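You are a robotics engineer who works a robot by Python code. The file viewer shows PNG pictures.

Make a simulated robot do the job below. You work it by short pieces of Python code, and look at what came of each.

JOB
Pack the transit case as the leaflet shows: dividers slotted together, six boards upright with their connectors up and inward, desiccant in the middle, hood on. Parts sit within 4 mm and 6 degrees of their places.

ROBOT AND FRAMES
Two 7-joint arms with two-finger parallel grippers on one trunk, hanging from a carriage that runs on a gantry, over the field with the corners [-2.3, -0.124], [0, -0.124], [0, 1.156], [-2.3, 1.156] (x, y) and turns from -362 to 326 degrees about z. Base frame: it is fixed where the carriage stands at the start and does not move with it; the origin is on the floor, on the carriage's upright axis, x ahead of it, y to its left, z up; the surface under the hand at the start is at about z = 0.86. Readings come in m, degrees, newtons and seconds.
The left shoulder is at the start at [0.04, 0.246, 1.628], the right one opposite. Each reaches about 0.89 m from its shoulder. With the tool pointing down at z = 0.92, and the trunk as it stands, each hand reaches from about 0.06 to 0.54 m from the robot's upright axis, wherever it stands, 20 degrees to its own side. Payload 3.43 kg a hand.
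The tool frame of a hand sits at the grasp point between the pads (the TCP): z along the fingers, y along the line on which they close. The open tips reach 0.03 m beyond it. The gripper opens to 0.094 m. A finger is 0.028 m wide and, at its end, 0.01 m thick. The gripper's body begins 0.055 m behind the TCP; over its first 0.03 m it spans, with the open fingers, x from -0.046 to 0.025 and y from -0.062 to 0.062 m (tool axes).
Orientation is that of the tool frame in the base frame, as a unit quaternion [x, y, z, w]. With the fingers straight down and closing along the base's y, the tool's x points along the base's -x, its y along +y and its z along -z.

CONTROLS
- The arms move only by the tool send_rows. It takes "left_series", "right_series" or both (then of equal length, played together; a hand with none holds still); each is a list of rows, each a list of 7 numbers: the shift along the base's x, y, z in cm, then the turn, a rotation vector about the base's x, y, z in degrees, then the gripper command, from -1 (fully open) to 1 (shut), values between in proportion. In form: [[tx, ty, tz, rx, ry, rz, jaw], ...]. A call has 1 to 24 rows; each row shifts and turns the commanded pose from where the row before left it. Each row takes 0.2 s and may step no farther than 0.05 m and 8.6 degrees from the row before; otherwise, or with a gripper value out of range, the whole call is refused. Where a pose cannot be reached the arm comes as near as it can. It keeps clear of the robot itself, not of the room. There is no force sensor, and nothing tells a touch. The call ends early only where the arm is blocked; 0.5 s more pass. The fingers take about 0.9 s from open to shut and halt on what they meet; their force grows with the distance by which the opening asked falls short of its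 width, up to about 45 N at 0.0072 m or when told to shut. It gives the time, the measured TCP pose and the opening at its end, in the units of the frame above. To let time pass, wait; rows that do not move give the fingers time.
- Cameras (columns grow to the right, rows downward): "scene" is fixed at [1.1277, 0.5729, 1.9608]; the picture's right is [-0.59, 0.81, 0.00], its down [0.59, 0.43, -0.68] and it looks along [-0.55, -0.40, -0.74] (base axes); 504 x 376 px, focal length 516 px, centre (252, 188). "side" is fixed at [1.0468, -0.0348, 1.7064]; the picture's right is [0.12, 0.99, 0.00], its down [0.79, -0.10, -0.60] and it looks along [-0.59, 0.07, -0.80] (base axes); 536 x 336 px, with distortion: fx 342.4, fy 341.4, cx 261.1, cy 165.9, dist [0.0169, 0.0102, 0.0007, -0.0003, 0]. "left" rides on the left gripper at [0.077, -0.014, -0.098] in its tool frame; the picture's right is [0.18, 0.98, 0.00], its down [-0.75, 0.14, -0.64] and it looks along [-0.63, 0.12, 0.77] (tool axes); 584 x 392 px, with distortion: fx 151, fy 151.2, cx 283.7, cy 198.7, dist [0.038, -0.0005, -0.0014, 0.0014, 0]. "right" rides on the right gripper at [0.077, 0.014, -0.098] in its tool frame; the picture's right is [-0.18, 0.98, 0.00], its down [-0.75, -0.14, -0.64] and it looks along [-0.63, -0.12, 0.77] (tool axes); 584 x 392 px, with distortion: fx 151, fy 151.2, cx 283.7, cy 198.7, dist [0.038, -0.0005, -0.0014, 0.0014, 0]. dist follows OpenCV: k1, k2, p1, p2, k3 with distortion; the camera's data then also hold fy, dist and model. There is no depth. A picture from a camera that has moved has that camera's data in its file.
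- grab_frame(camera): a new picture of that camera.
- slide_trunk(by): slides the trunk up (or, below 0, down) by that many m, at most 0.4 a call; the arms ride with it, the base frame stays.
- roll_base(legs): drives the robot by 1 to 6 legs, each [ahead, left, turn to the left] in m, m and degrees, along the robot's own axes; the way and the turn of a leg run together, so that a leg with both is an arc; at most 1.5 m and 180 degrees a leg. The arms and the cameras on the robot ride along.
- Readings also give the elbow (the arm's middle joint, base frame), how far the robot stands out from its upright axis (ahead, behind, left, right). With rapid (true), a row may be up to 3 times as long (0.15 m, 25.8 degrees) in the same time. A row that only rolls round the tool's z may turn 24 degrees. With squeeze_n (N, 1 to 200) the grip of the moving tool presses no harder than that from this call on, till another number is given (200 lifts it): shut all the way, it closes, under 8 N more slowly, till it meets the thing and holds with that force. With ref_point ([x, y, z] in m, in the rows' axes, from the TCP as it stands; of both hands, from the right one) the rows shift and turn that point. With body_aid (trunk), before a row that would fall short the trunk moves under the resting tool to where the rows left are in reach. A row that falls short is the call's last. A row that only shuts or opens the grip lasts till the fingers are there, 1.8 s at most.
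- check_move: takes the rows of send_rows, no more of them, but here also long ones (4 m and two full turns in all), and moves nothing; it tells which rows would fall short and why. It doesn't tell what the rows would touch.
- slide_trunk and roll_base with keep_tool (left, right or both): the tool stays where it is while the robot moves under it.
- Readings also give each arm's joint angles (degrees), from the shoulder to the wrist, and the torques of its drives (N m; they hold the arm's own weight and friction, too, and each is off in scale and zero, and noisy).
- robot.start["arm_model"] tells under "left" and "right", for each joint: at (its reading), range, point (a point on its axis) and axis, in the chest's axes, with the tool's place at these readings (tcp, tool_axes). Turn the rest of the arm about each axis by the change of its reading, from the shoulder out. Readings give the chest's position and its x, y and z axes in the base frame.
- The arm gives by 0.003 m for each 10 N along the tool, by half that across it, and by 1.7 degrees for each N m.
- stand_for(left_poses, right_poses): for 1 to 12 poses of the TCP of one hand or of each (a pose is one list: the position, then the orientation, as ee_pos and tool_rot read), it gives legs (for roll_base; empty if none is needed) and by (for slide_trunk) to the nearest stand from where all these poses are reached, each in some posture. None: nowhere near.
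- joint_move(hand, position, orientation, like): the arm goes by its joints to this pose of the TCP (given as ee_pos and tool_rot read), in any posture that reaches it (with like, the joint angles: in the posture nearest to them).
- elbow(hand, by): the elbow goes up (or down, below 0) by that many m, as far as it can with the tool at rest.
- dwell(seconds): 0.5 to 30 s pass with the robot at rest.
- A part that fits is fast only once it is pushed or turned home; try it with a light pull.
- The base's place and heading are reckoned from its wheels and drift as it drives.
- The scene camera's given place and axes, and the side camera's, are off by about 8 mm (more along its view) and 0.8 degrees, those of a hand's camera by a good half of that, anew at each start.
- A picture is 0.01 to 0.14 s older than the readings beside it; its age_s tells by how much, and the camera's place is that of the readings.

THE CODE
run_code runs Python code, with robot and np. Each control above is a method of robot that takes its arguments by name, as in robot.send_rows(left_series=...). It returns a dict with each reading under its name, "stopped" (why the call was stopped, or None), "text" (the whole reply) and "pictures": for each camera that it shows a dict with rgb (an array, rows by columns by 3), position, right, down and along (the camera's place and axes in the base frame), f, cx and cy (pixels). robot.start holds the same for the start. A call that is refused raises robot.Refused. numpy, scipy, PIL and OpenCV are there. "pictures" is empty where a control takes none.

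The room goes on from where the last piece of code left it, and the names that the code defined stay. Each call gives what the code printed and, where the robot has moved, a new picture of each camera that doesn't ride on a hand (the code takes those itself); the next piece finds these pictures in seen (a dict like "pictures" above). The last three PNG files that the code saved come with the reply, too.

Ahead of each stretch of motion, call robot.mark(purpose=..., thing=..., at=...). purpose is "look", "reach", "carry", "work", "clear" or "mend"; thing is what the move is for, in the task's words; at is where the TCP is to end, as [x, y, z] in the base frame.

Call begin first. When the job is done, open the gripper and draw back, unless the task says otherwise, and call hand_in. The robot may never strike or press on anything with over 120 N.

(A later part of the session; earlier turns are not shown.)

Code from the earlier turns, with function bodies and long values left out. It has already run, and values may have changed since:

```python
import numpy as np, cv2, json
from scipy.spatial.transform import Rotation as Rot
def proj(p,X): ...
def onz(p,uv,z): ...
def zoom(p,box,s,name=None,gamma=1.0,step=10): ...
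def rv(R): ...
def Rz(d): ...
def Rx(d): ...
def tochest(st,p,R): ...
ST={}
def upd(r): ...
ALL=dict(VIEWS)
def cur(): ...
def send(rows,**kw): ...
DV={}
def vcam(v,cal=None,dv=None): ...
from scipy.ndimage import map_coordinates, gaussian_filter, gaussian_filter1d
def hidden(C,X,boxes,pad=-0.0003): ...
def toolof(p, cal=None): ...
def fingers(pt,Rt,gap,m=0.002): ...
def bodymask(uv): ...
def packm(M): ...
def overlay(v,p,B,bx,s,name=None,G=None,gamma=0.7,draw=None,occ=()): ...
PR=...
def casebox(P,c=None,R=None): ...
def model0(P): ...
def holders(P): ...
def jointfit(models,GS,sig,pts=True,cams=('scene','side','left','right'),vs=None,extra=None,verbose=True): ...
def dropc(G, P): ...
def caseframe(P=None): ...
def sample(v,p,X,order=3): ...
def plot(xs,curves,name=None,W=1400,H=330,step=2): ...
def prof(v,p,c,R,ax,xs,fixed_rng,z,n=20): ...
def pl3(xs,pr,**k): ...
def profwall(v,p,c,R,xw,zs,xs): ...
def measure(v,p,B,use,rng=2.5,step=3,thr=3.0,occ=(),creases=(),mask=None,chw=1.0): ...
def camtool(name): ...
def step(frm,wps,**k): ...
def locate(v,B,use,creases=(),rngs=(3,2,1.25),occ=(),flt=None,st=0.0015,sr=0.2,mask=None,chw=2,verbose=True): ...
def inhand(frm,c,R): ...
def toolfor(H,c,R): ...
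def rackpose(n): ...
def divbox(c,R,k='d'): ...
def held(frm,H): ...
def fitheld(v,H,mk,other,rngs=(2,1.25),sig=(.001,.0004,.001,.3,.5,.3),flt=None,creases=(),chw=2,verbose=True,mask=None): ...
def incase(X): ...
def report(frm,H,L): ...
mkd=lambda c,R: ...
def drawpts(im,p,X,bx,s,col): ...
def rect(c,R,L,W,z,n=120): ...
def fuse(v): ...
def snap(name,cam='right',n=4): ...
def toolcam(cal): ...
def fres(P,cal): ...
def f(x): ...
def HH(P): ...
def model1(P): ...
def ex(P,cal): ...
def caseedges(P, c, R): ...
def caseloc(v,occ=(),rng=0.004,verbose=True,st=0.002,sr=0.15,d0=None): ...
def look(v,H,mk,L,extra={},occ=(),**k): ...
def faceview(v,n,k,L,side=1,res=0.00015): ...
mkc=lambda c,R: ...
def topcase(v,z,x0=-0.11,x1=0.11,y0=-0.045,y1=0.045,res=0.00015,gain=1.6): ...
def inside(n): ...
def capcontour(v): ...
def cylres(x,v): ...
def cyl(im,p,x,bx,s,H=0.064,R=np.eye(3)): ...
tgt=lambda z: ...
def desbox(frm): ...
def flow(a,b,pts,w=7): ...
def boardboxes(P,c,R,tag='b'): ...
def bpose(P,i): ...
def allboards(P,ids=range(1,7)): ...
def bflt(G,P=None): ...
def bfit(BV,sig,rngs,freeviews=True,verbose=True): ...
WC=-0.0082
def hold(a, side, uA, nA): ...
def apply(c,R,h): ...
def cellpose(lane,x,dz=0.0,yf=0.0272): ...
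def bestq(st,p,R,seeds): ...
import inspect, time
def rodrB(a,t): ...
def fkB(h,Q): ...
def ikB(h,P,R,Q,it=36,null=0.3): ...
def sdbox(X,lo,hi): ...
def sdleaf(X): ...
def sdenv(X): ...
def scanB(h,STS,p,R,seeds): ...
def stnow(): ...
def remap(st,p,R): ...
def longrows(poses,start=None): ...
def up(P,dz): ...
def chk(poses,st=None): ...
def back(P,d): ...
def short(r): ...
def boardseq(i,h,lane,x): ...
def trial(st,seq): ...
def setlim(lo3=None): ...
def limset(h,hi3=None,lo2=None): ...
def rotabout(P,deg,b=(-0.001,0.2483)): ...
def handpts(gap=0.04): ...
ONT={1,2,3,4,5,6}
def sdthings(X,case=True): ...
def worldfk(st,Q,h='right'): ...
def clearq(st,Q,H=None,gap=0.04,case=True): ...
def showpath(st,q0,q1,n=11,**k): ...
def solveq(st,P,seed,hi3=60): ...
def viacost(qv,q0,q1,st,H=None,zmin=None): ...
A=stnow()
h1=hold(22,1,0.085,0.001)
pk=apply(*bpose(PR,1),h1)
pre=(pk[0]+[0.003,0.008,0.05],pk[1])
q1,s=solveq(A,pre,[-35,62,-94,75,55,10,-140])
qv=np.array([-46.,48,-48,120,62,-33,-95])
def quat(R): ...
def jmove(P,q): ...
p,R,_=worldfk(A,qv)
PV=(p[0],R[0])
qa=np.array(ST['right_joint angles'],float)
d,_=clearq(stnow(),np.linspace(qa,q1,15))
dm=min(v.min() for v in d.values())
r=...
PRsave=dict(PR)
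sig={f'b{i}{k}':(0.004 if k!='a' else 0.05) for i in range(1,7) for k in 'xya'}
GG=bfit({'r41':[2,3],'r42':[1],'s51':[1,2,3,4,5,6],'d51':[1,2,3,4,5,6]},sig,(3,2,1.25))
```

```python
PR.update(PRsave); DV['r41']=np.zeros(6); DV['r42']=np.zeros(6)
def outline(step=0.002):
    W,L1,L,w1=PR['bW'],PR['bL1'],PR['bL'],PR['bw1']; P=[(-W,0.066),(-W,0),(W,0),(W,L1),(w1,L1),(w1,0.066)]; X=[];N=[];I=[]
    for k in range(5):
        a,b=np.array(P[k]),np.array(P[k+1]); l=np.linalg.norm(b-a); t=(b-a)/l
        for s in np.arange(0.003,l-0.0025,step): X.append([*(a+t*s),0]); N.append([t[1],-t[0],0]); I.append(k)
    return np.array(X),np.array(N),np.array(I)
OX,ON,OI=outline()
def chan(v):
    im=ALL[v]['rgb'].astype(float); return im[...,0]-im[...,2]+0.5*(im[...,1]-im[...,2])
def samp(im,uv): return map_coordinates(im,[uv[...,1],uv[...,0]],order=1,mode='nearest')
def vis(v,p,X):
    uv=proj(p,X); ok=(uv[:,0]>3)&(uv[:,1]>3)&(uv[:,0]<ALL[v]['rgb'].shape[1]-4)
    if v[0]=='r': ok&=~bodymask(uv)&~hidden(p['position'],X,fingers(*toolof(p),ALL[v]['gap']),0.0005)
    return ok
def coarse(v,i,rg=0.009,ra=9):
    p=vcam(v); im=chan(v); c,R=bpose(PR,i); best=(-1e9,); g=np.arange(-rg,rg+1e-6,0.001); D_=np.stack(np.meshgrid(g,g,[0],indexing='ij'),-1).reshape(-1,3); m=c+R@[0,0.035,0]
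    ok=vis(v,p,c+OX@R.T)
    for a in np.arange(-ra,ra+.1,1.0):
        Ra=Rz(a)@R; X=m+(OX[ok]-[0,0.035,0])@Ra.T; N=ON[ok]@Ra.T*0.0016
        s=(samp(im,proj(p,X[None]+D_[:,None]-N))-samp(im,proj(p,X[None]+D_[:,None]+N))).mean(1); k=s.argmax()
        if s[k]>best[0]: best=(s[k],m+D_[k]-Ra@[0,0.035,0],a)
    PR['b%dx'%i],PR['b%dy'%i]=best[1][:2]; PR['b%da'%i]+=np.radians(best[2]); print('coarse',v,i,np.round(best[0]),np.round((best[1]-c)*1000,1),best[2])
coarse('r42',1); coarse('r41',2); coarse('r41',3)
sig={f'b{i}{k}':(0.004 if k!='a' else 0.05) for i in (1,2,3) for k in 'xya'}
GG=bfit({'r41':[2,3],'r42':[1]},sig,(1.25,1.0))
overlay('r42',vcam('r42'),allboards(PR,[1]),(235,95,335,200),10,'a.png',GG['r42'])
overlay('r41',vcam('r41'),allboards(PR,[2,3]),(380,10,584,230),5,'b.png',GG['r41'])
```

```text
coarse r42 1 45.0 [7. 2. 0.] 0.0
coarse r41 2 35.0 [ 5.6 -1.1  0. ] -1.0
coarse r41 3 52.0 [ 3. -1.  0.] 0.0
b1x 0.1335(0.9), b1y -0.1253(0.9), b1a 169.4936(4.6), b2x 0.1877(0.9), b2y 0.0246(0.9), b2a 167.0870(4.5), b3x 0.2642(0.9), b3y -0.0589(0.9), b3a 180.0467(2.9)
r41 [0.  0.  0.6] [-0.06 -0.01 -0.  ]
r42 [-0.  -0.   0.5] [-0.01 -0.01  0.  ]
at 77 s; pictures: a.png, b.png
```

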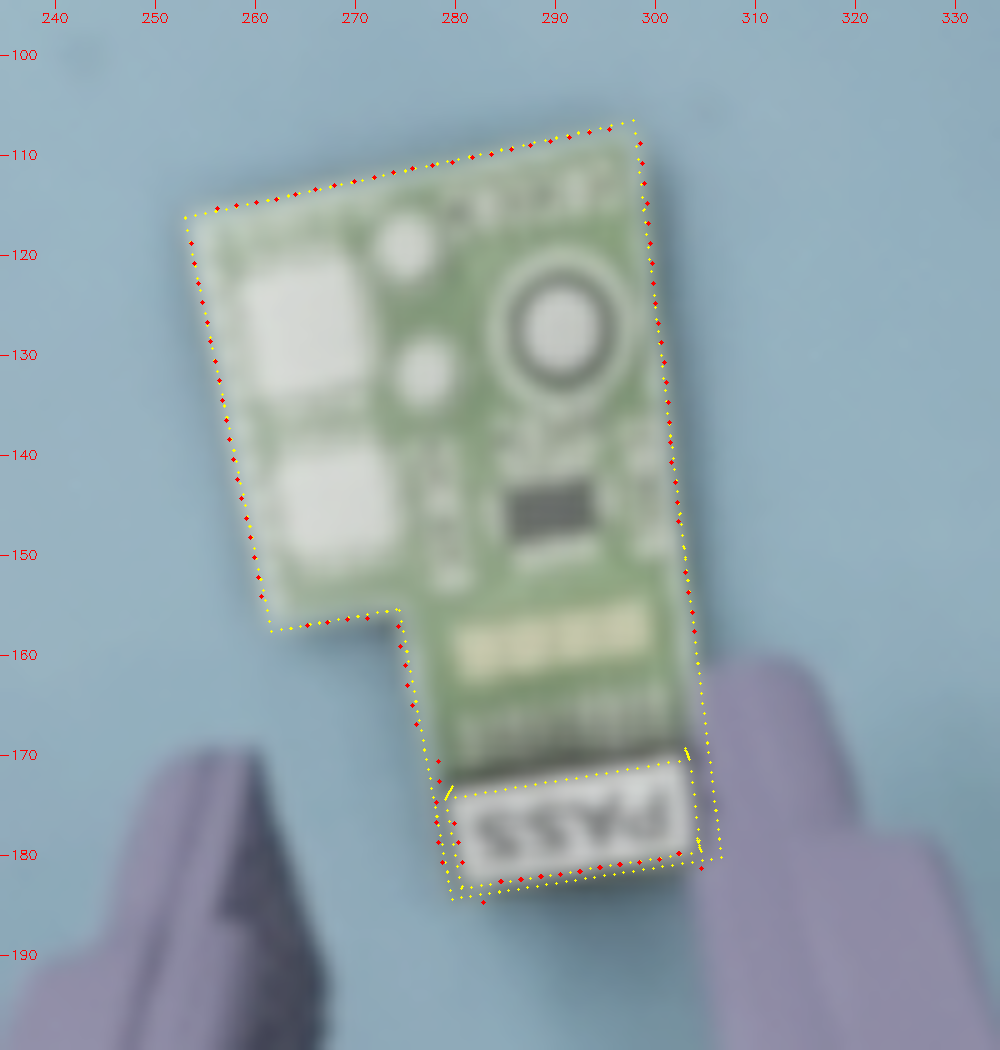

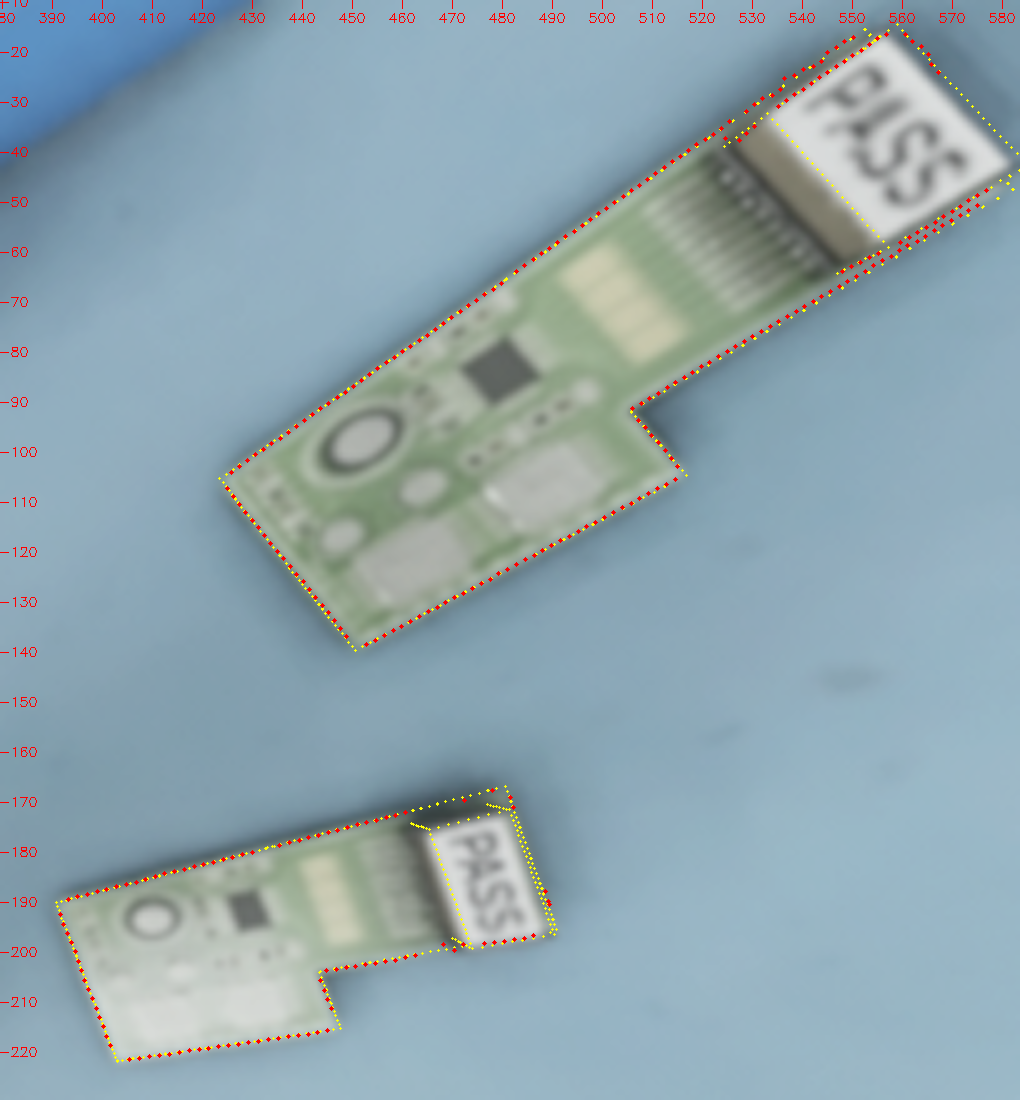

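```python
def rect(v,c,R,n=0.0,res=0.0001,wr=(-0.032,0.032),ur=(-0.005,0.095),grid=True):
    w=np.arange(*wr,res); u=np.arange(*ur,res)[::-1]; W,U=np.meshgrid(w,u); X=c+np.stack([W,U,np.full_like(W,n)],-1)@R.T
    uv=proj(vcam(v),X).astype(np.float32); im=cv2.remap(ALL[v]['rgb'],uv[...,0],uv[...,1],cv2.INTER_CUBIC).copy()
    if grid:
        for a in np.arange(-0.03,0.1,0.01):
            for b in np.arange(-0.03,0.031,0.01):
                cv2.circle(im,(int((b-wr[0])/res),int((ur[1]-a)/res)),2,(255,0,0),-1)
    return im
from PIL import Image
ims=[rect(v,*bpose(PR,i),res=0.00012) for v,i in(('r42',1),('r41',3),('r41',2))]; Image.fromarray(np.hstack(ims)).save('a.png')
ims=[np.hstack([rect(v,*bpose(PR,i),n,res=0.00012,ur=(0.06,0.09)) for v,i in(('r42',1),('r41',3),('r41',2))]) for n in(0.0085,0.0095,0.0105)]; Image.fromarray(np.vstack(ims)).save('b.png')
for v,i in(('r42',1),('r41',3),('r41',2)):
    c,R=bpose(PR,i); print(v,i,(vcam(v)['position']-c)@R)
```

```text
r42 1 [-0.0166  0.0411  0.1961]
r41 3 [-0.0121 -0.0566  0.2773]
r41 2 [-0.0923  0.0064  0.2773]
at 77 s; pictures: a.png, b.png
```

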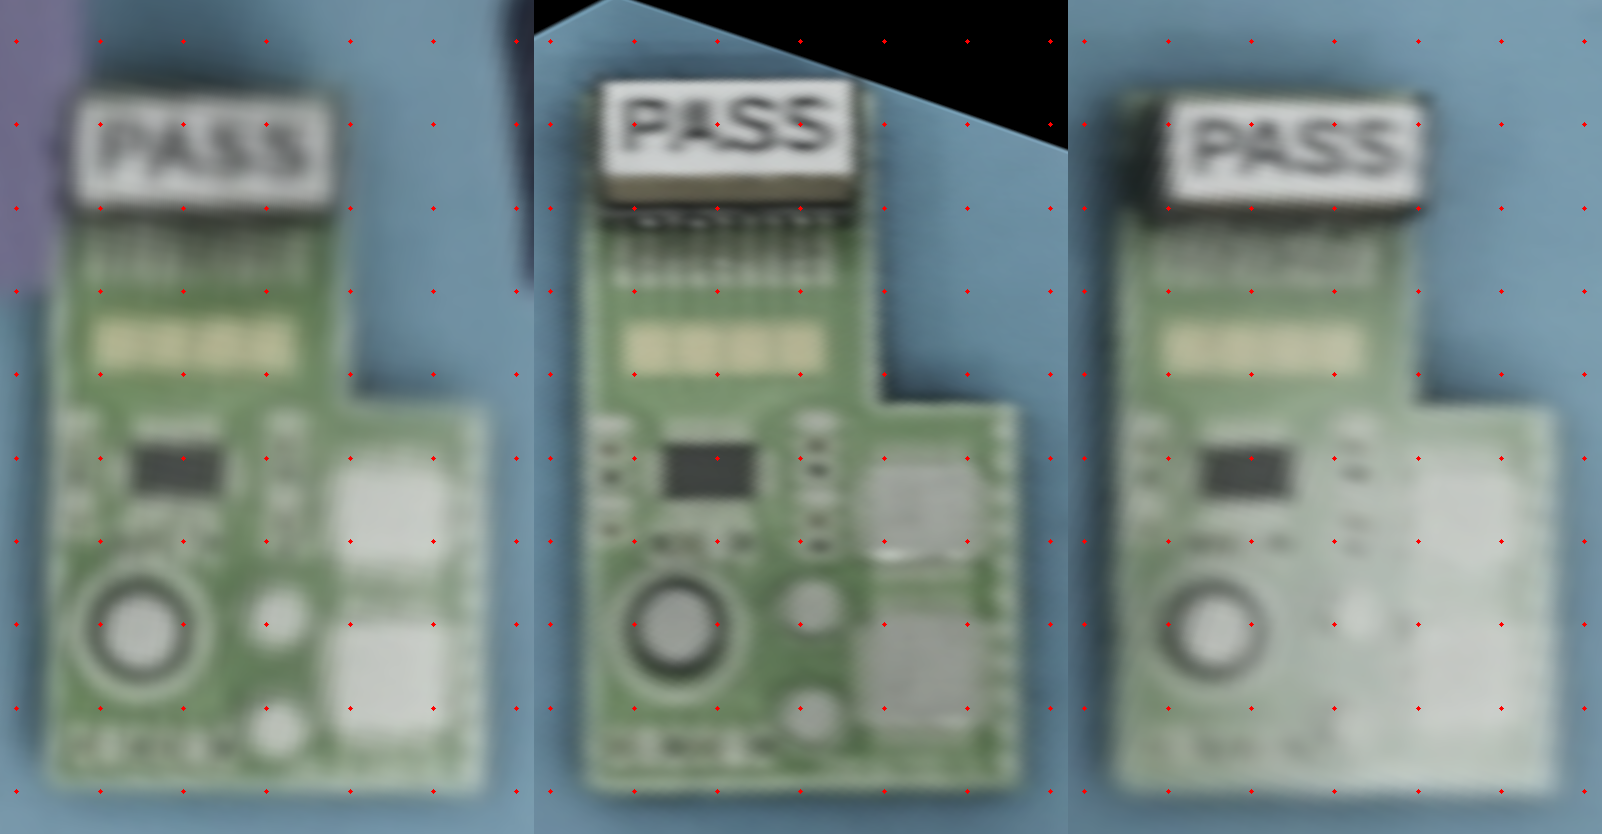

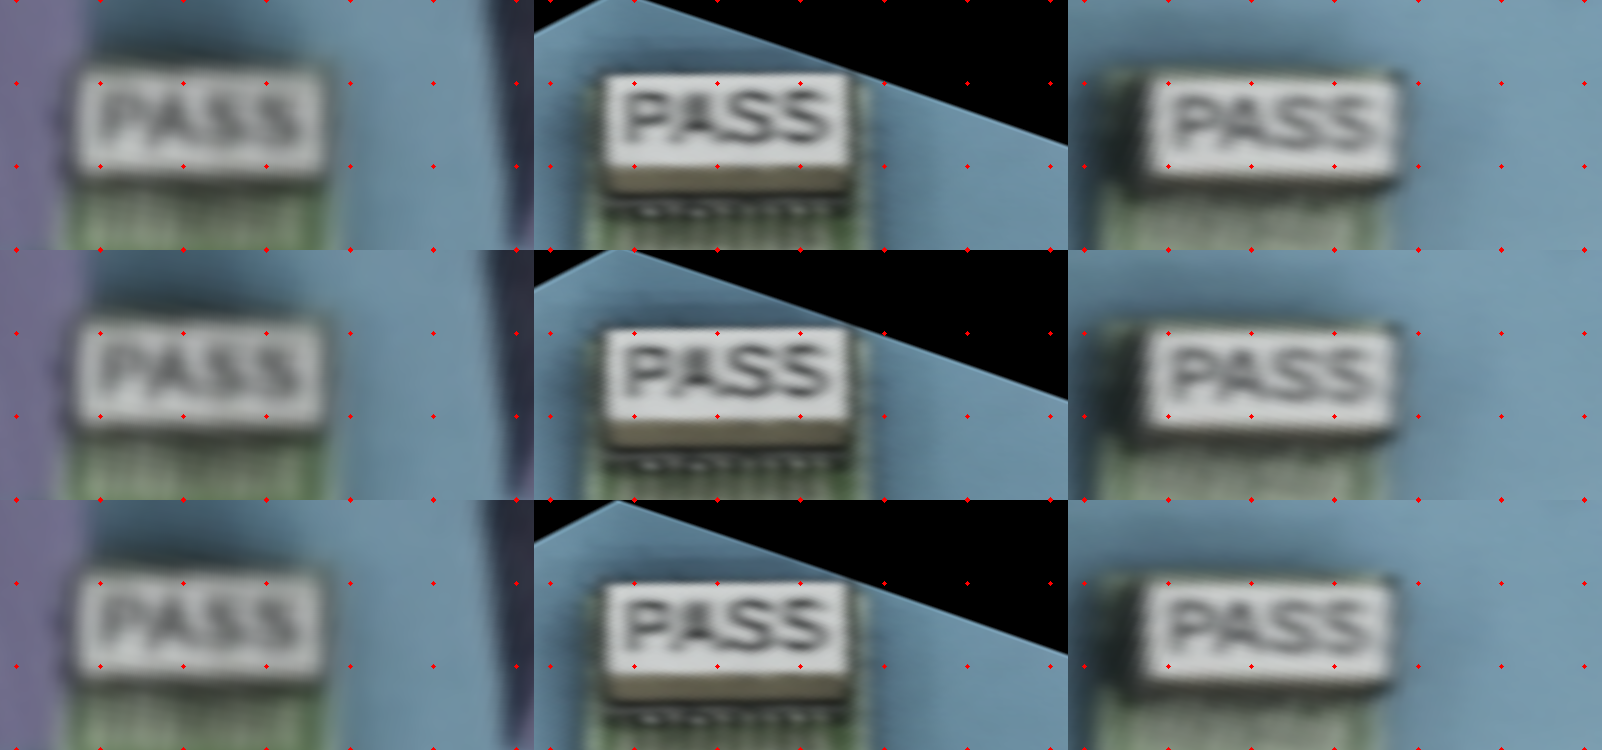

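```python
PR['cu0']=0.0688; PR['cu1']=0.0805
def tipinfo(frm,c,R):
    p=(frm[0]-c)@R; Rt=R.T@frm[1]; T=p+0.03*Rt[:,2]; cs=sorted([T+0.014*Rt[:,0],T-0.014*Rt[:,0]],key=lambda x:x[2])
    print('A',np.round(cs[0]*1000,1),'B',np.round(cs[1]*1000,1),'w off %.1f'%((T[0]-WC)*1000),'tilt %.1f'%np.degrees(np.arctan2(-Rt[1,2],-Rt[2,2])),'y axis',np.round(np.degrees(Rt[1:,1]),2))
def bloc(v,i,rg=0.005,ra=4,box_=None,name='a.png'):
    if v not in ALL: snap(v)
    DV[v]=np.zeros(6); coarse(v,i,rg,ra)
    G=bfit({v:[i]},{f'b{i}{k}':(0.004 if k!='a' else 0.05) for k in 'xya'},(1.25,1.0))
    c,R=bpose(PR,i); frm=camtool(v); tipinfo(frm,c,R)
    uv=proj(vcam(v),c+np.array([(w,u,0) for w in(-0.04,0.04) for u in(-0.01,0.1)])@R.T); lo=np.maximum(uv.min(0),0).astype(int); hi=np.minimum(uv.max(0),[584,392]).astype(int)
    overlay(v,vcam(v),allboards(PR,[i]),(lo[0],lo[1],hi[0],hi[1]),max(2,int(900/(hi-lo).max())),name,G[v]); return frm
frm=camtool('r42'); pk=apply(*bpose(PR,1),h1); tipinfo(frm,*bpose(PR,1))
wps=[up(pk,0.016),up(pk,0.003)]
print(short(chk([(cur()[0]+w[0]-frm[0],w[1]) for w in wps+[pk]])))
step(frm,wps,v=0.014); frm=bloc('r43',1)
```

```text
A [-3.3 79.9 51.4] B [-3.3 53.9 61.9] w off 4.9 tilt 22.1 y axis [-0.01  0.07]
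OK
n 5 asked [  3.9  -5.9 -47.4] read [  6.4  -5.6 -47.4] pos [ 0.1285 -0.2079  0.9018] rot err [ 0.02 -0.14 -0.27] gap 0.0367 q [-30.2, 53.5, -93.2, 58.8, 48.4, 10.2, -135.0] tq [-10.46, 12.17, -4.0, 0.34, 0.77, 0.34, 0.08]
coarse r43 1 50.0 [1. 0. 0.] 0.0
b1x 0.1343(0.8), b1y -0.1253(0.8), b1a 168.8627(3.2)
r43 [-0.  0.  1.] [-0.01  0.    0.  ]
A [-9.7 84.8  4. ] B [-9.5 58.8 14.6] w off -1.4 tilt 22.0 y axis [-0.43  0.09]
at 79 s; pictures: scene, side, a.png
```

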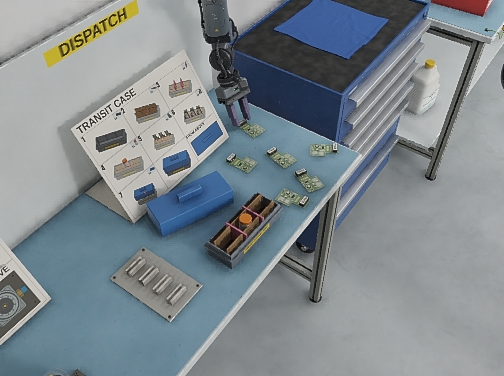

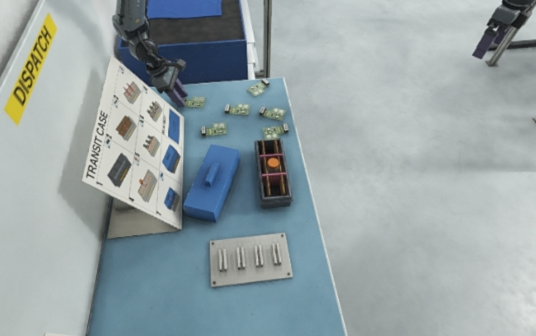

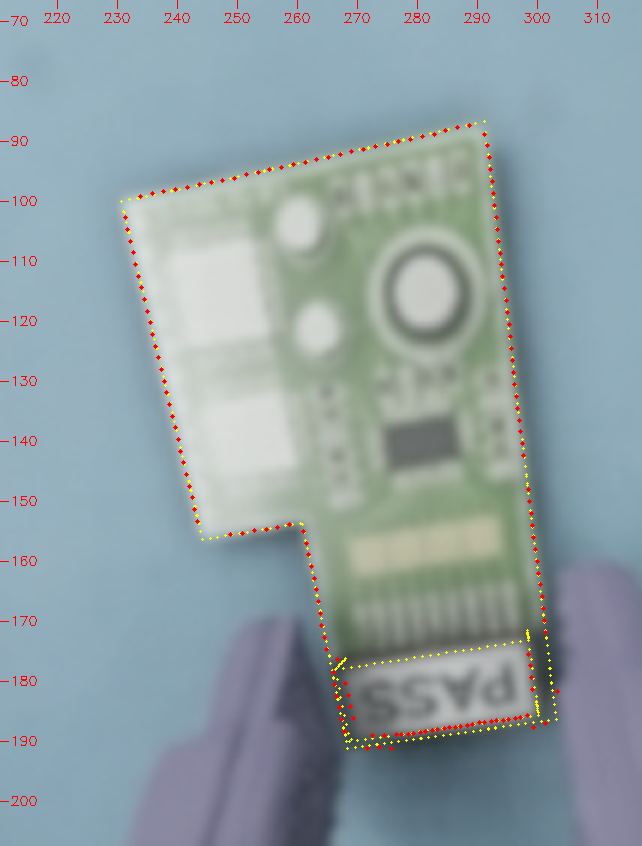

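```python
pk=apply(*bpose(PR,1),hold(22,1,0.085,0.0014))
step(frm,[pk],nmin=1)
r=send([[0,0,0,0,0,0,1.0]],squeeze_n=20); print(ST['right_finger_gap'],cur()[0],ST['right_joint torques'],r['t'])
frm=bloc('r44',1,0.003,2)
```

```text
n 1 asked [-1.5  0.1 -2.6] read [-3.2 -0.7 -2.1] pos [ 0.1253 -0.2086  0.8997] rot err [-0.06 -0.08  0.54] gap 0.0367 q [-30.3, 52.7, -93.1, 57.8, 48.4, 10.4, -134.8] tq [-10.71, 12.27, -3.64, 0.27, 0.75, 0.33, 0.08]
0.0299 [ 0.1251 -0.2082  0.8998] [-9.9, 12.62, -3.98, 0.81, 0.66, 0.24, 0.12] 80.3
coarse r44 1 52.0 [-0.4  0.9  0. ] -1.0
b1x 0.1335(0.8), b1y -0.1247(0.8), b1a 168.0289(3.6)
r44 [0.  0.  0.4] [-0.02  0.01 -0.  ]
A [-8.8 85.2  1.7] B [-8.4 59.3 12.1] w off -0.4 tilt 21.8 y axis [-0.86 -0.23]
at 80 s; pictures: scene, side, a.png
```

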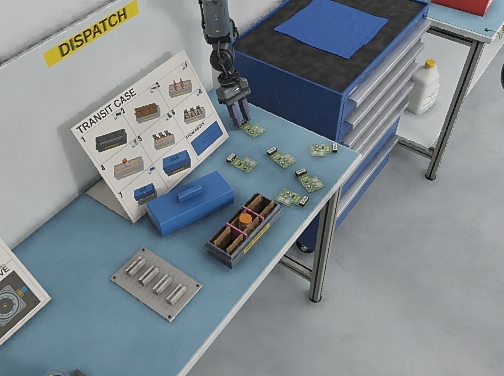

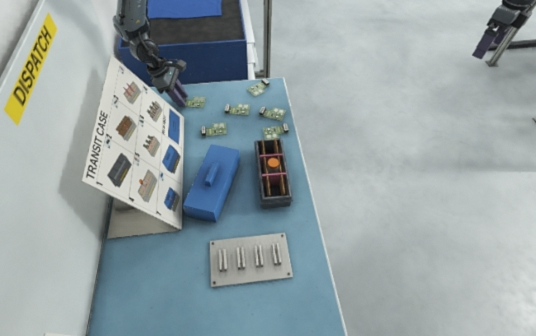

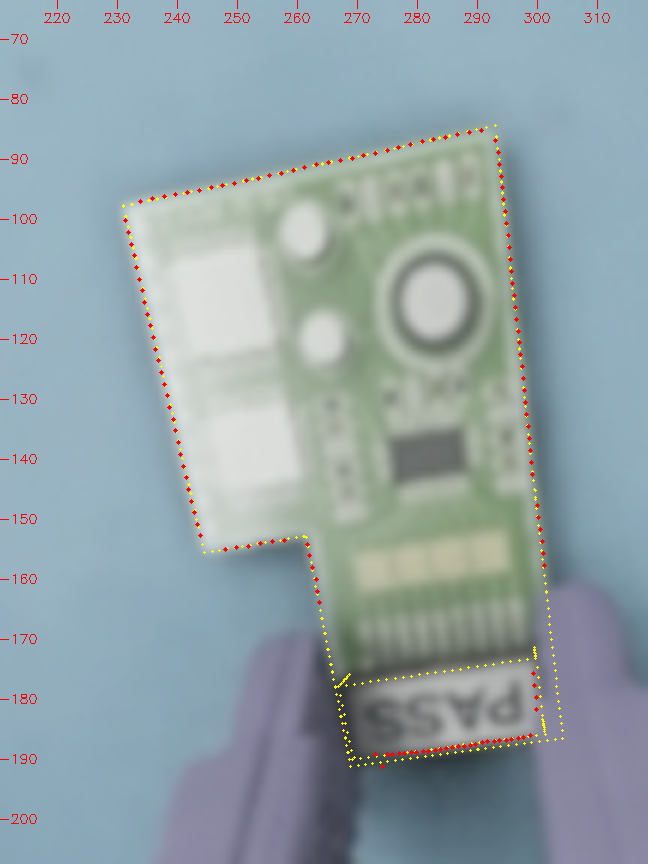

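```python
H=inhand(frm,*bpose(PR,1)); print(H); ONT.discard(1)
A=stnow(); B=(A[0],A[1],105,A[3])
hov=toolfor(H,*cellpose(-1,0.068,0.075)); plc=toolfor(H,*cellpose(-1,0.068))
qh,s=solveq(B,hov,[-25,67,-76,80,-50,9,-78]); qp,s2=solveq(B,plc,qh); print(np.round(qh),s,np.round(qp),s2,hov[0])
print({k:int(v[0]*1000) for k,v in clearq(B,qp,case=False)[0].items() if v[0]<0.08})
def sweep(st,q,h1,H=None,n=15,st1=None):
    out=[];ps=[]
    for f in np.linspace(0,1,n):
        s=np.array(st)+f*(np.array(st1 if st1 is not None else (st[0],st[1],h1,st[3]))-np.array(st)); d,p=clearq(s,q,H); out.append(min(v[0] for v in d.values())); ps.append(p[0])
    return np.round(np.array(out)*1000).astype(int),np.round(ps[-1],3)
p0,R0=cur()
for dx,dy,dz,ax,az in[(0.0,0.07,0.15,-22,0),(-0.01,0.05,0.16,-20,-25),(0,0.06,0.16,-10,-30),(0.0,0.06,0.17,0,-30)]:
    P=(p0+[dx,dy,dz],Rz(az)@Rx(ax)@R0); qc,s=solveq(A,P,ST['right_joint angles']); print((dx,dy,dz,ax,az),np.round(qc),np.round(s),*sweep(A,qc,105,H))
    d,p=clearq(B,np.linspace(qc,qh,9),H); print('   to hover',np.round(np.min(list(d.values()),0)*1000),np.round(p[:,2],3))
```

```text
(array([ 0.0646, -0.0075,  0.0633]), array([[ 0.0124, -0.9284,  0.3715],
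       [-0.9999, -0.015 , -0.0041],
       [ 0.0093, -0.3714, -0.9284]]))
[-13.  61. -91.  64. -53.  14. -82.] 31.327677814935207 [  -6.   41. -110.   34.  -47.   32.  -80.] 32.455927759399664 [0.5524 0.0723 1.0235]
{'env': 29}
(0.0, 0.07, 0.15, -22, 0) [ -20.   78. -106.  117.   48.  -34. -160.] 12.0 [114 110 107 108 113  89  73  59  49  46  55  52  65  88 114] [0.405 0.235 1.05 ]
   to hover [114.  72.  33.   5. -17. -30. -43. -38. -11.] [1.05  1.019 0.994 0.976 0.967 0.968 0.978 0.998 1.024]
(-0.01, 0.05, 0.16, -20, -25) [ -28.   78. -101.  116.   51.  -31. -136.] 28.0 [109 104 116 120 110  80  59  50  48  48  56  61  73  89 111] [0.421 0.219 1.06 ]
   to hover [111.  69.  32.  -1. -13. -34. -39. -33. -11.] [1.06  1.028 1.003 0.984 0.975 0.974 0.983 1.    1.024]
(0, 0.06, 0.16, -10, -30) [ -32.   76. -100.  112.   59.  -21. -133.] 25.0 [108 103 116 127  98  75  64  60  60  64  68  74  82 100 125] [0.415 0.231 1.06 ]
   to hover [125.  76.  33.   6. -17. -35. -41. -32. -11.] [1.06  1.026 0.999 0.98  0.97  0.969 0.979 0.997 1.024]
(0.0, 0.06, 0.17, 0, -30) [ -38.   73.  -97.  106.   68.  -10. -133.] 16.0 [105  97 109 127 110  93  86  83  82  82  84  86  93 111 135] [0.415 0.231 1.07 ]
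   to hover [135.  80.  34.   3. -18. -38. -38. -29. -11.] [1.07  1.032 1.001 0.98  0.968 0.967 0.976 0.995 1.024]
at 80 s; pictures: none, as the robot has not moved
```

```python
CAR=(p0+[0,0.06,0.16],Rz(-30)@Rx(-12)@R0)
lift=[(p0+[0,0.002,0.03],R0),(p0+[0,0.025,0.10],Rz(-12)@Rx(-6)@R0),CAR]
for hd in(100,105,110):
    B=(A[0],A[1],hd,A[3]); print(hd,short(chk(lift+[remap(B,*P) for P in(up(hov,0.012),hov,plc,up(plc,-0.01),up(back(plc,0.03),0.07))])))
def track(st,poses,q,start,n=8,null=0.05):
    Q=[np.array(q,float)]; Ps=[start]+list(poses)
    for (pa,Ra),(pb,Rb_) in zip(Ps[:-1],Ps[1:]):
        w=rv(Rb_@Ra.T)
        for f in np.linspace(0,1,n+1)[1:]:
            pc,Rc=tochest(st,pa+f*(pb-pa),Rot.from_rotvec(w*f).as_matrix()@Ra); q,e,m,_=ikB('right',pc[None],Rc[None],Q[-1][None],it=10,null=null); Q.append(q[0])
    return np.array(Q)
Q=track(A,lift,ST['right_joint angles'],(p0,R0)); print(np.round(Q[::6])); print(np.round(np.min(list(clearq(A,Q,H)[0].values()),0)*1000))
B=(A[0],A[1],105,A[3]); print(sweep(A,Q[-1],105,H))
Q2=track(B,[hov,plc],Q[-1],rotabout(CAR,105-A[2])); print(np.round(Q2[::2])); print(np.round(np.min(list(clearq(B,Q2,H)[0].values()),0)*1000))
```

```text
100 OK
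105 OK
110 OK
[[ -30.   53.  -93.   58.   48.   10. -135.]
 [ -30.   57.  -95.   66.   49.    8. -137.]
 [ -31.   65.  -95.   82.   51.   -1. -138.]
 [ -33.   72.  -96.   99.   53.  -12. -137.]
 [ -34.   77.  -96.  113.   57.  -23. -133.]]
[ -2.   2.   6.   9.  13.  15.  16.  17.  18.  23.  25.  27.  29.  32.  36.  42.  47.  54.  62.  69.  77.  85.  93. 101. 110.]
(array([110, 106, 119, 127,  97,  74,  62,  58,  57,  61,  67,  72,  82,  99, 124]), array([0.415, 0.231, 1.06 ]))
[[ -34.   77.  -96.  113.   57.  -23. -133.]
 [ -28.   83.  -94.  114.   26.  -27. -110.]
 [ -22.   83.  -90.  107.   -7.  -20.  -89.]
 [ -18.   75.  -88.   92.  -32.   -5.  -79.]
 [ -13.   61.  -91.   64.  -53.   14.  -82.]
 [ -12.   57.  -92.   58.  -53.   16.  -83.]
 [ -11.   52.  -94.   51.  -54.   18.  -85.]
 [ -10.   47.  -96.   41.  -54.   22.  -87.]
 [  -9.   39. -101.   29.  -53.   29.  -88.]]
[124. 106.  90.  70.  50.  23.  -7. -12. -11. -20. -21. -21. -21. -21. -21. -21. -26.]
at 80 s; pictures: scene, side
```

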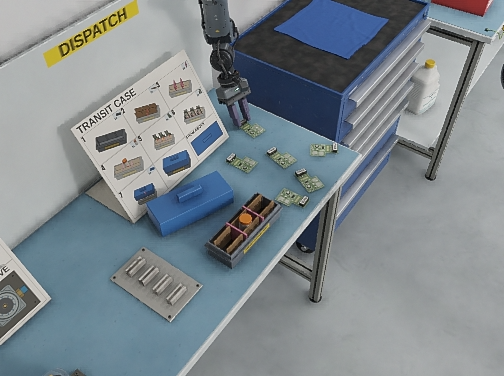

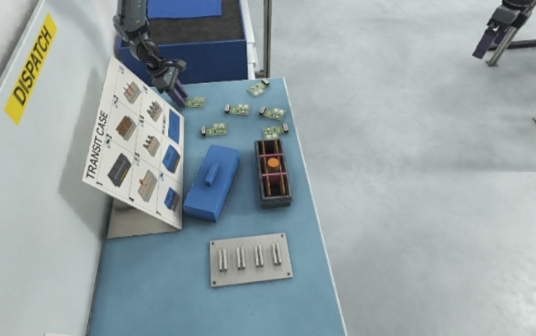

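```python
robot.mark(purpose='carry',thing='board 1',at=plc[0].tolist())
step((p0,R0),lift,v=0.035,w=7)
pr=snap('r45'); pl=snap('l45','left'); zoom(pr,(200,60,380,220),6,'a.png'); zoom(pl,(0,0,584,392),2,'b.png')
print(ST['left_ee_pos'],ST['stands out'])
```

```text
n 7 asked [  0.  60. 160.] read [  0.7  58.6 160.6] pos [ 0.1258 -0.1496  1.0604] rot err [-0.26 -0.1   0.27] gap 0.0299 q [-36.8, 77.0, -93.2, 113.5, 56.3, -22.7, -133.7] tq [-7.83, 11.14, -5.45, 3.26, 0.6, 0.18, 0.04]
[0.2534, 0.7225, 1.1187] [0.529, 0.246, 0.317, 0.64]
at 82 s; pictures: scene, side, a.png, b.png
```

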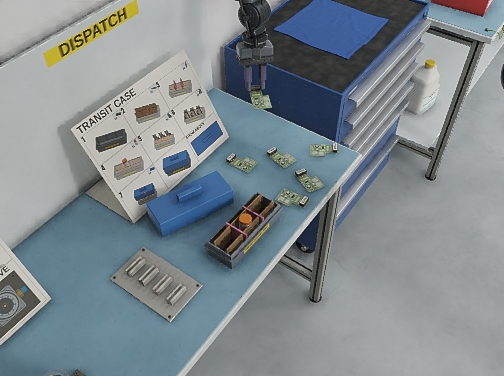

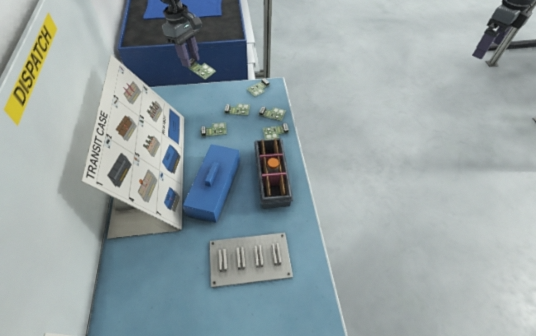

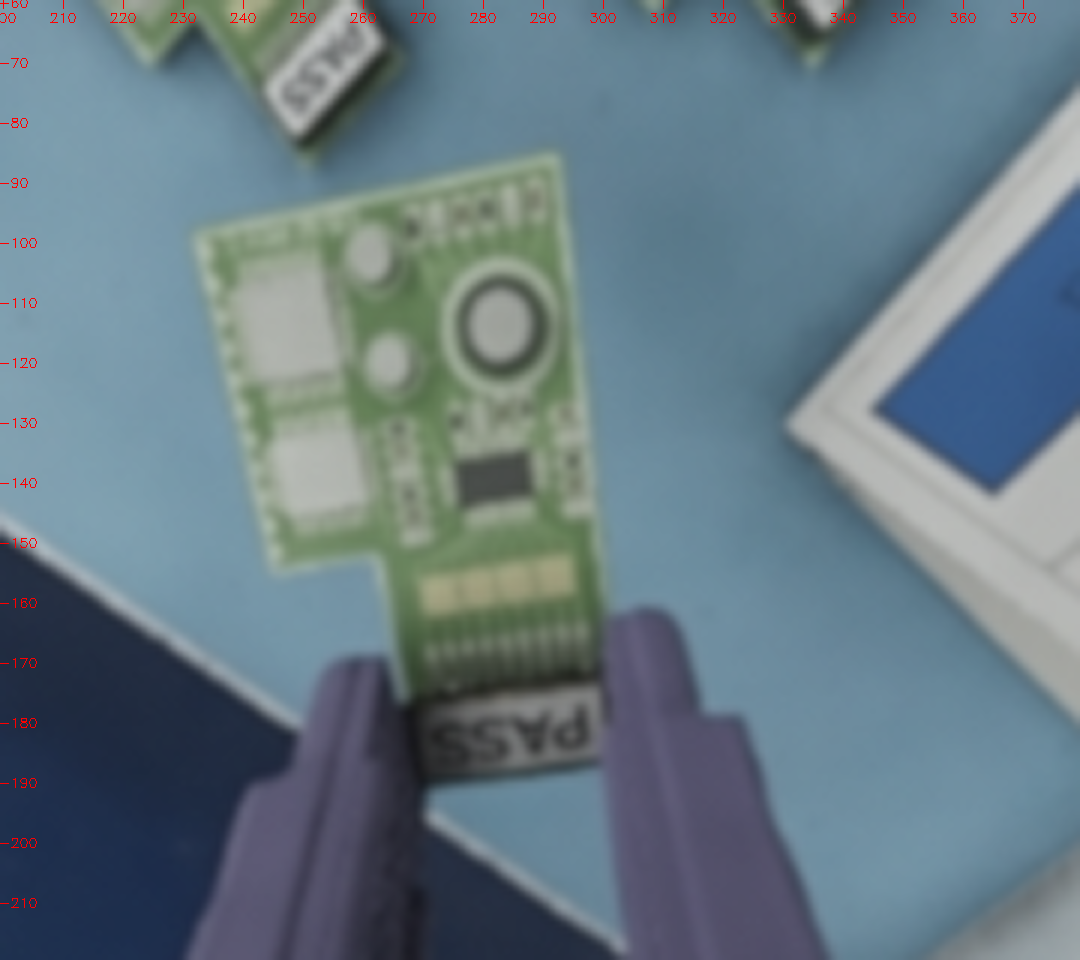

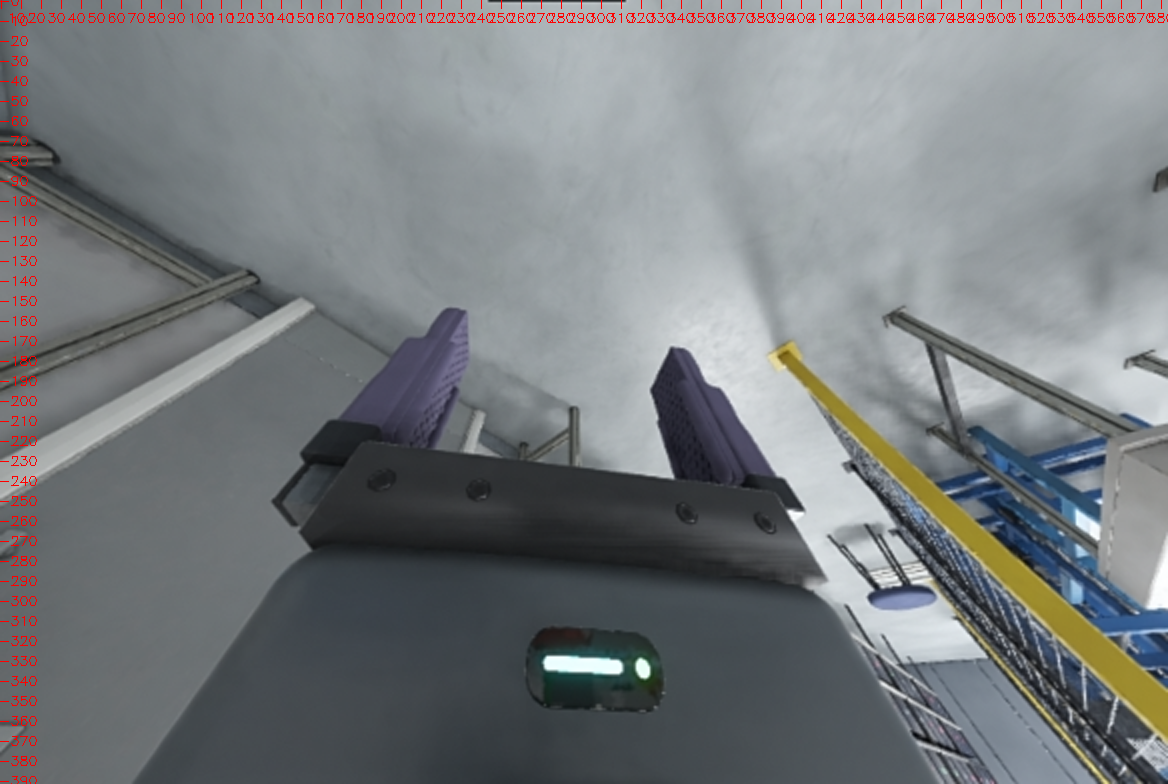

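```python
for uv in[(392,178),(445,158),(567,180),(150,150),(125,138),(583,88)]:
    X=onz(pl,uv,0.0); print(uv,X,np.hypot(X[0],X[1]-0.25))
print(sweep(stnow(),ST['right_joint angles'],105,H))
```

```text
(392, 178) [0.0229 1.9181 0.    ] 1.6682577947292443
(445, 158) [-0.3467  2.0164  0.    ] 1.8000719648627284
(567, 180) [-0.9867  2.9678  0.    ] 2.89137473140162
(150, 150) [1.3293 0.2699 0.    ] 1.3294057541322533
(125, 138) [1.3594 0.1148 0.    ] 1.3661325930757966
(583, 88) [-0.9814  2.0383  0.    ] 2.0398676723445197
(array([109, 105, 119, 127,  97,  74,  62,  58,  58,  61,  67,  73,  83, 100, 125]), array([0.416, 0.232, 1.061]))
at 82 s; pictures: none, as the robot has not moved
```

```python
def turn(h1):
    r=upd(robot.roll_base(legs=[[0,0,float(h1-ST['robot x, y, heading'][2])]])); print(r['stopped'],'t',r['t'],ST['robot x, y, heading'],ST['chest position'],cur()[0]); return r
r=turn(105)
snap('r46')
if not r['stopped']:
    hov=toolfor(H,*cellpose(-1,0.068,0.078)); p,R=cur()
    w=rv(hov[1]@R.T); mid=(p+0.7*(hov[0]-p)+[0,0,0.022],Rot.from_rotvec(w*0.75).as_matrix()@R)
    wps=[mid,hov]; c=short(chk(wps+[plc])); print(c)
    Q2=track(stnow(),wps,ST['right_joint angles'],(p,R)); print(np.round(np.min(list(clearq(stnow(),Q2,H)[0].values()),0)*1000))
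    if c=='OK':
        step((p,R),wps,v=0.035,w=8); pr=snap('r47'); zoom(pr,(0,0,584,392),2.2,'a.png')
```

```text
None t 85.5 [-0.0003, 0.2477, 106.1] [-0.001, 0.2483, 1.5878] [0.4164 0.2385 1.0614]
OK
[130. 118. 108. 100.  85.  73.  52.  32.  18.  13.  10.   6.   3.   0.  -2.  -5.  -8.]
n 12 asked [ 136.  -166.2  -34.9] read [ 135.  -166.7  -34.8] pos [0.5514 0.0718 1.0266] rot err [-0.03  0.14 -0.23] gap 0.0299 q [-17.1, 60.8, -86.0, 64.2, -53.3, 13.2, -82.7] tq [-6.63, 15.21, -4.16, 0.23, -1.91, 0.05, 0.06]
at 88 s; pictures: scene, side, a.png
```

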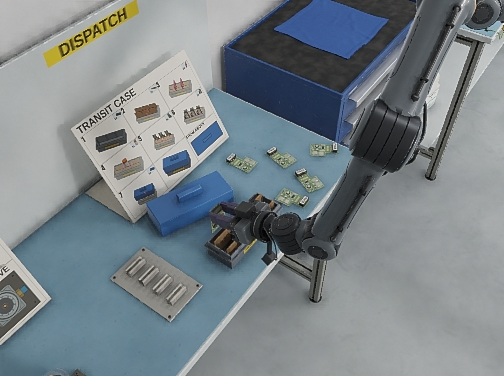

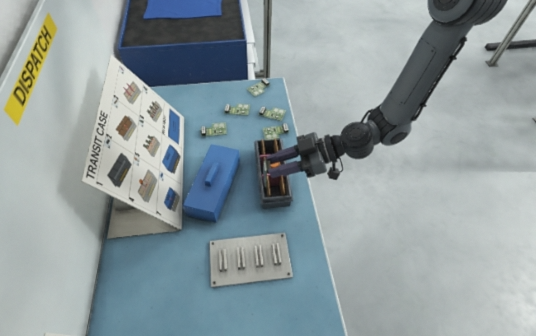

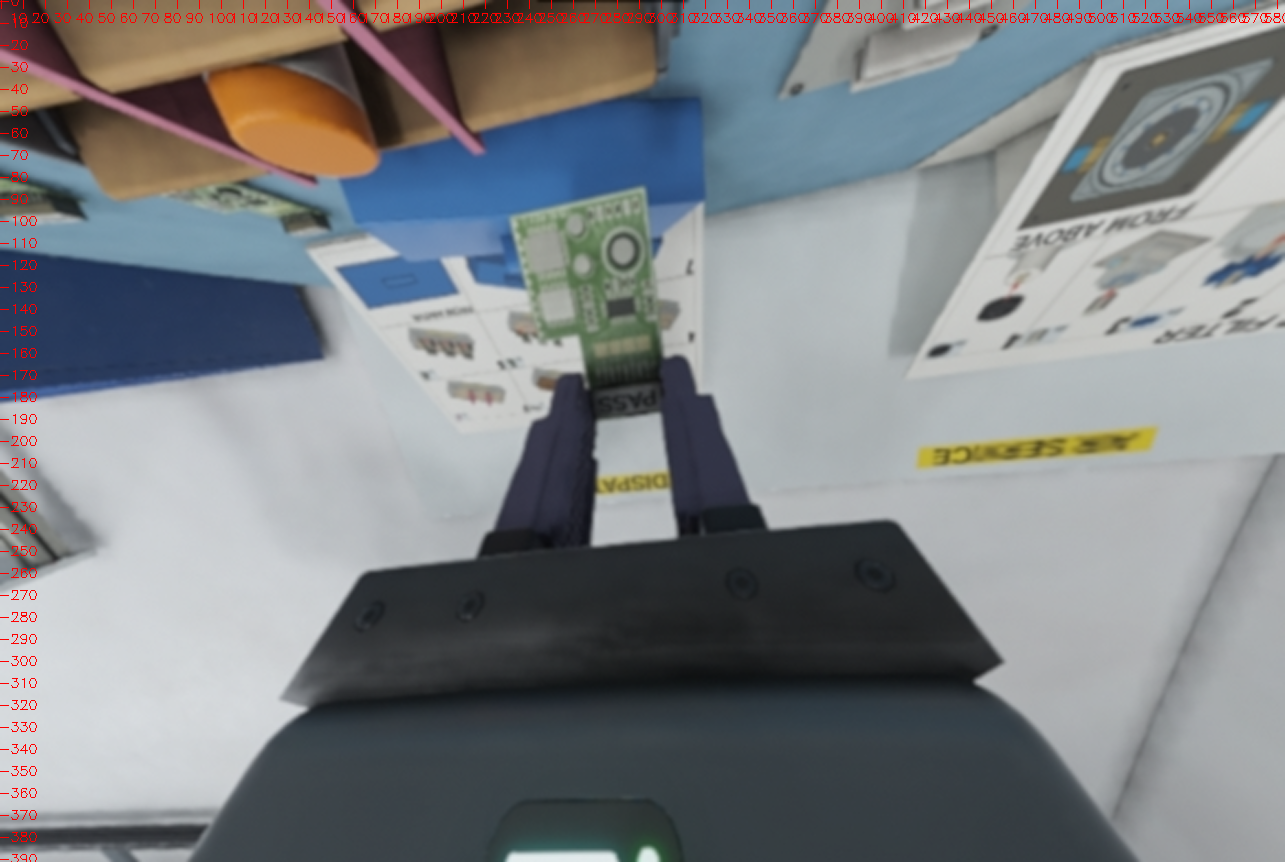

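```python
BI={**casebox(PR),**inside(4)}
overlay('r46',vcam('r46'),{**BI,**allboards(PR,[4,5])},(0,0,584,392),2.4,'a.png')
overlay('r47',vcam('r47'),BI,(0,0,330,130),4.5,'b.png')
print({k:(np.round(incase(v[0])*1000,1),np.round(v[2]*1000,1)) for k,v in inside(4).items()})
```

```text
{'B': (array([  0. , -20.1,  30.6]), array([98.9,  1.7, 28.1])), 'A': (array([-0. , 20.1, 30.6]), array([98.9,  1.7, 28.1])), 'D': (array([33.8,  0. , 30.7]), array([32.7,  2.3, 28.2])), 'C': (array([-33.8,  -0. ,  30.7]), array([32.7,  2.3, 28.2]))}
at 88 s; pictures: a.png, b.png
```

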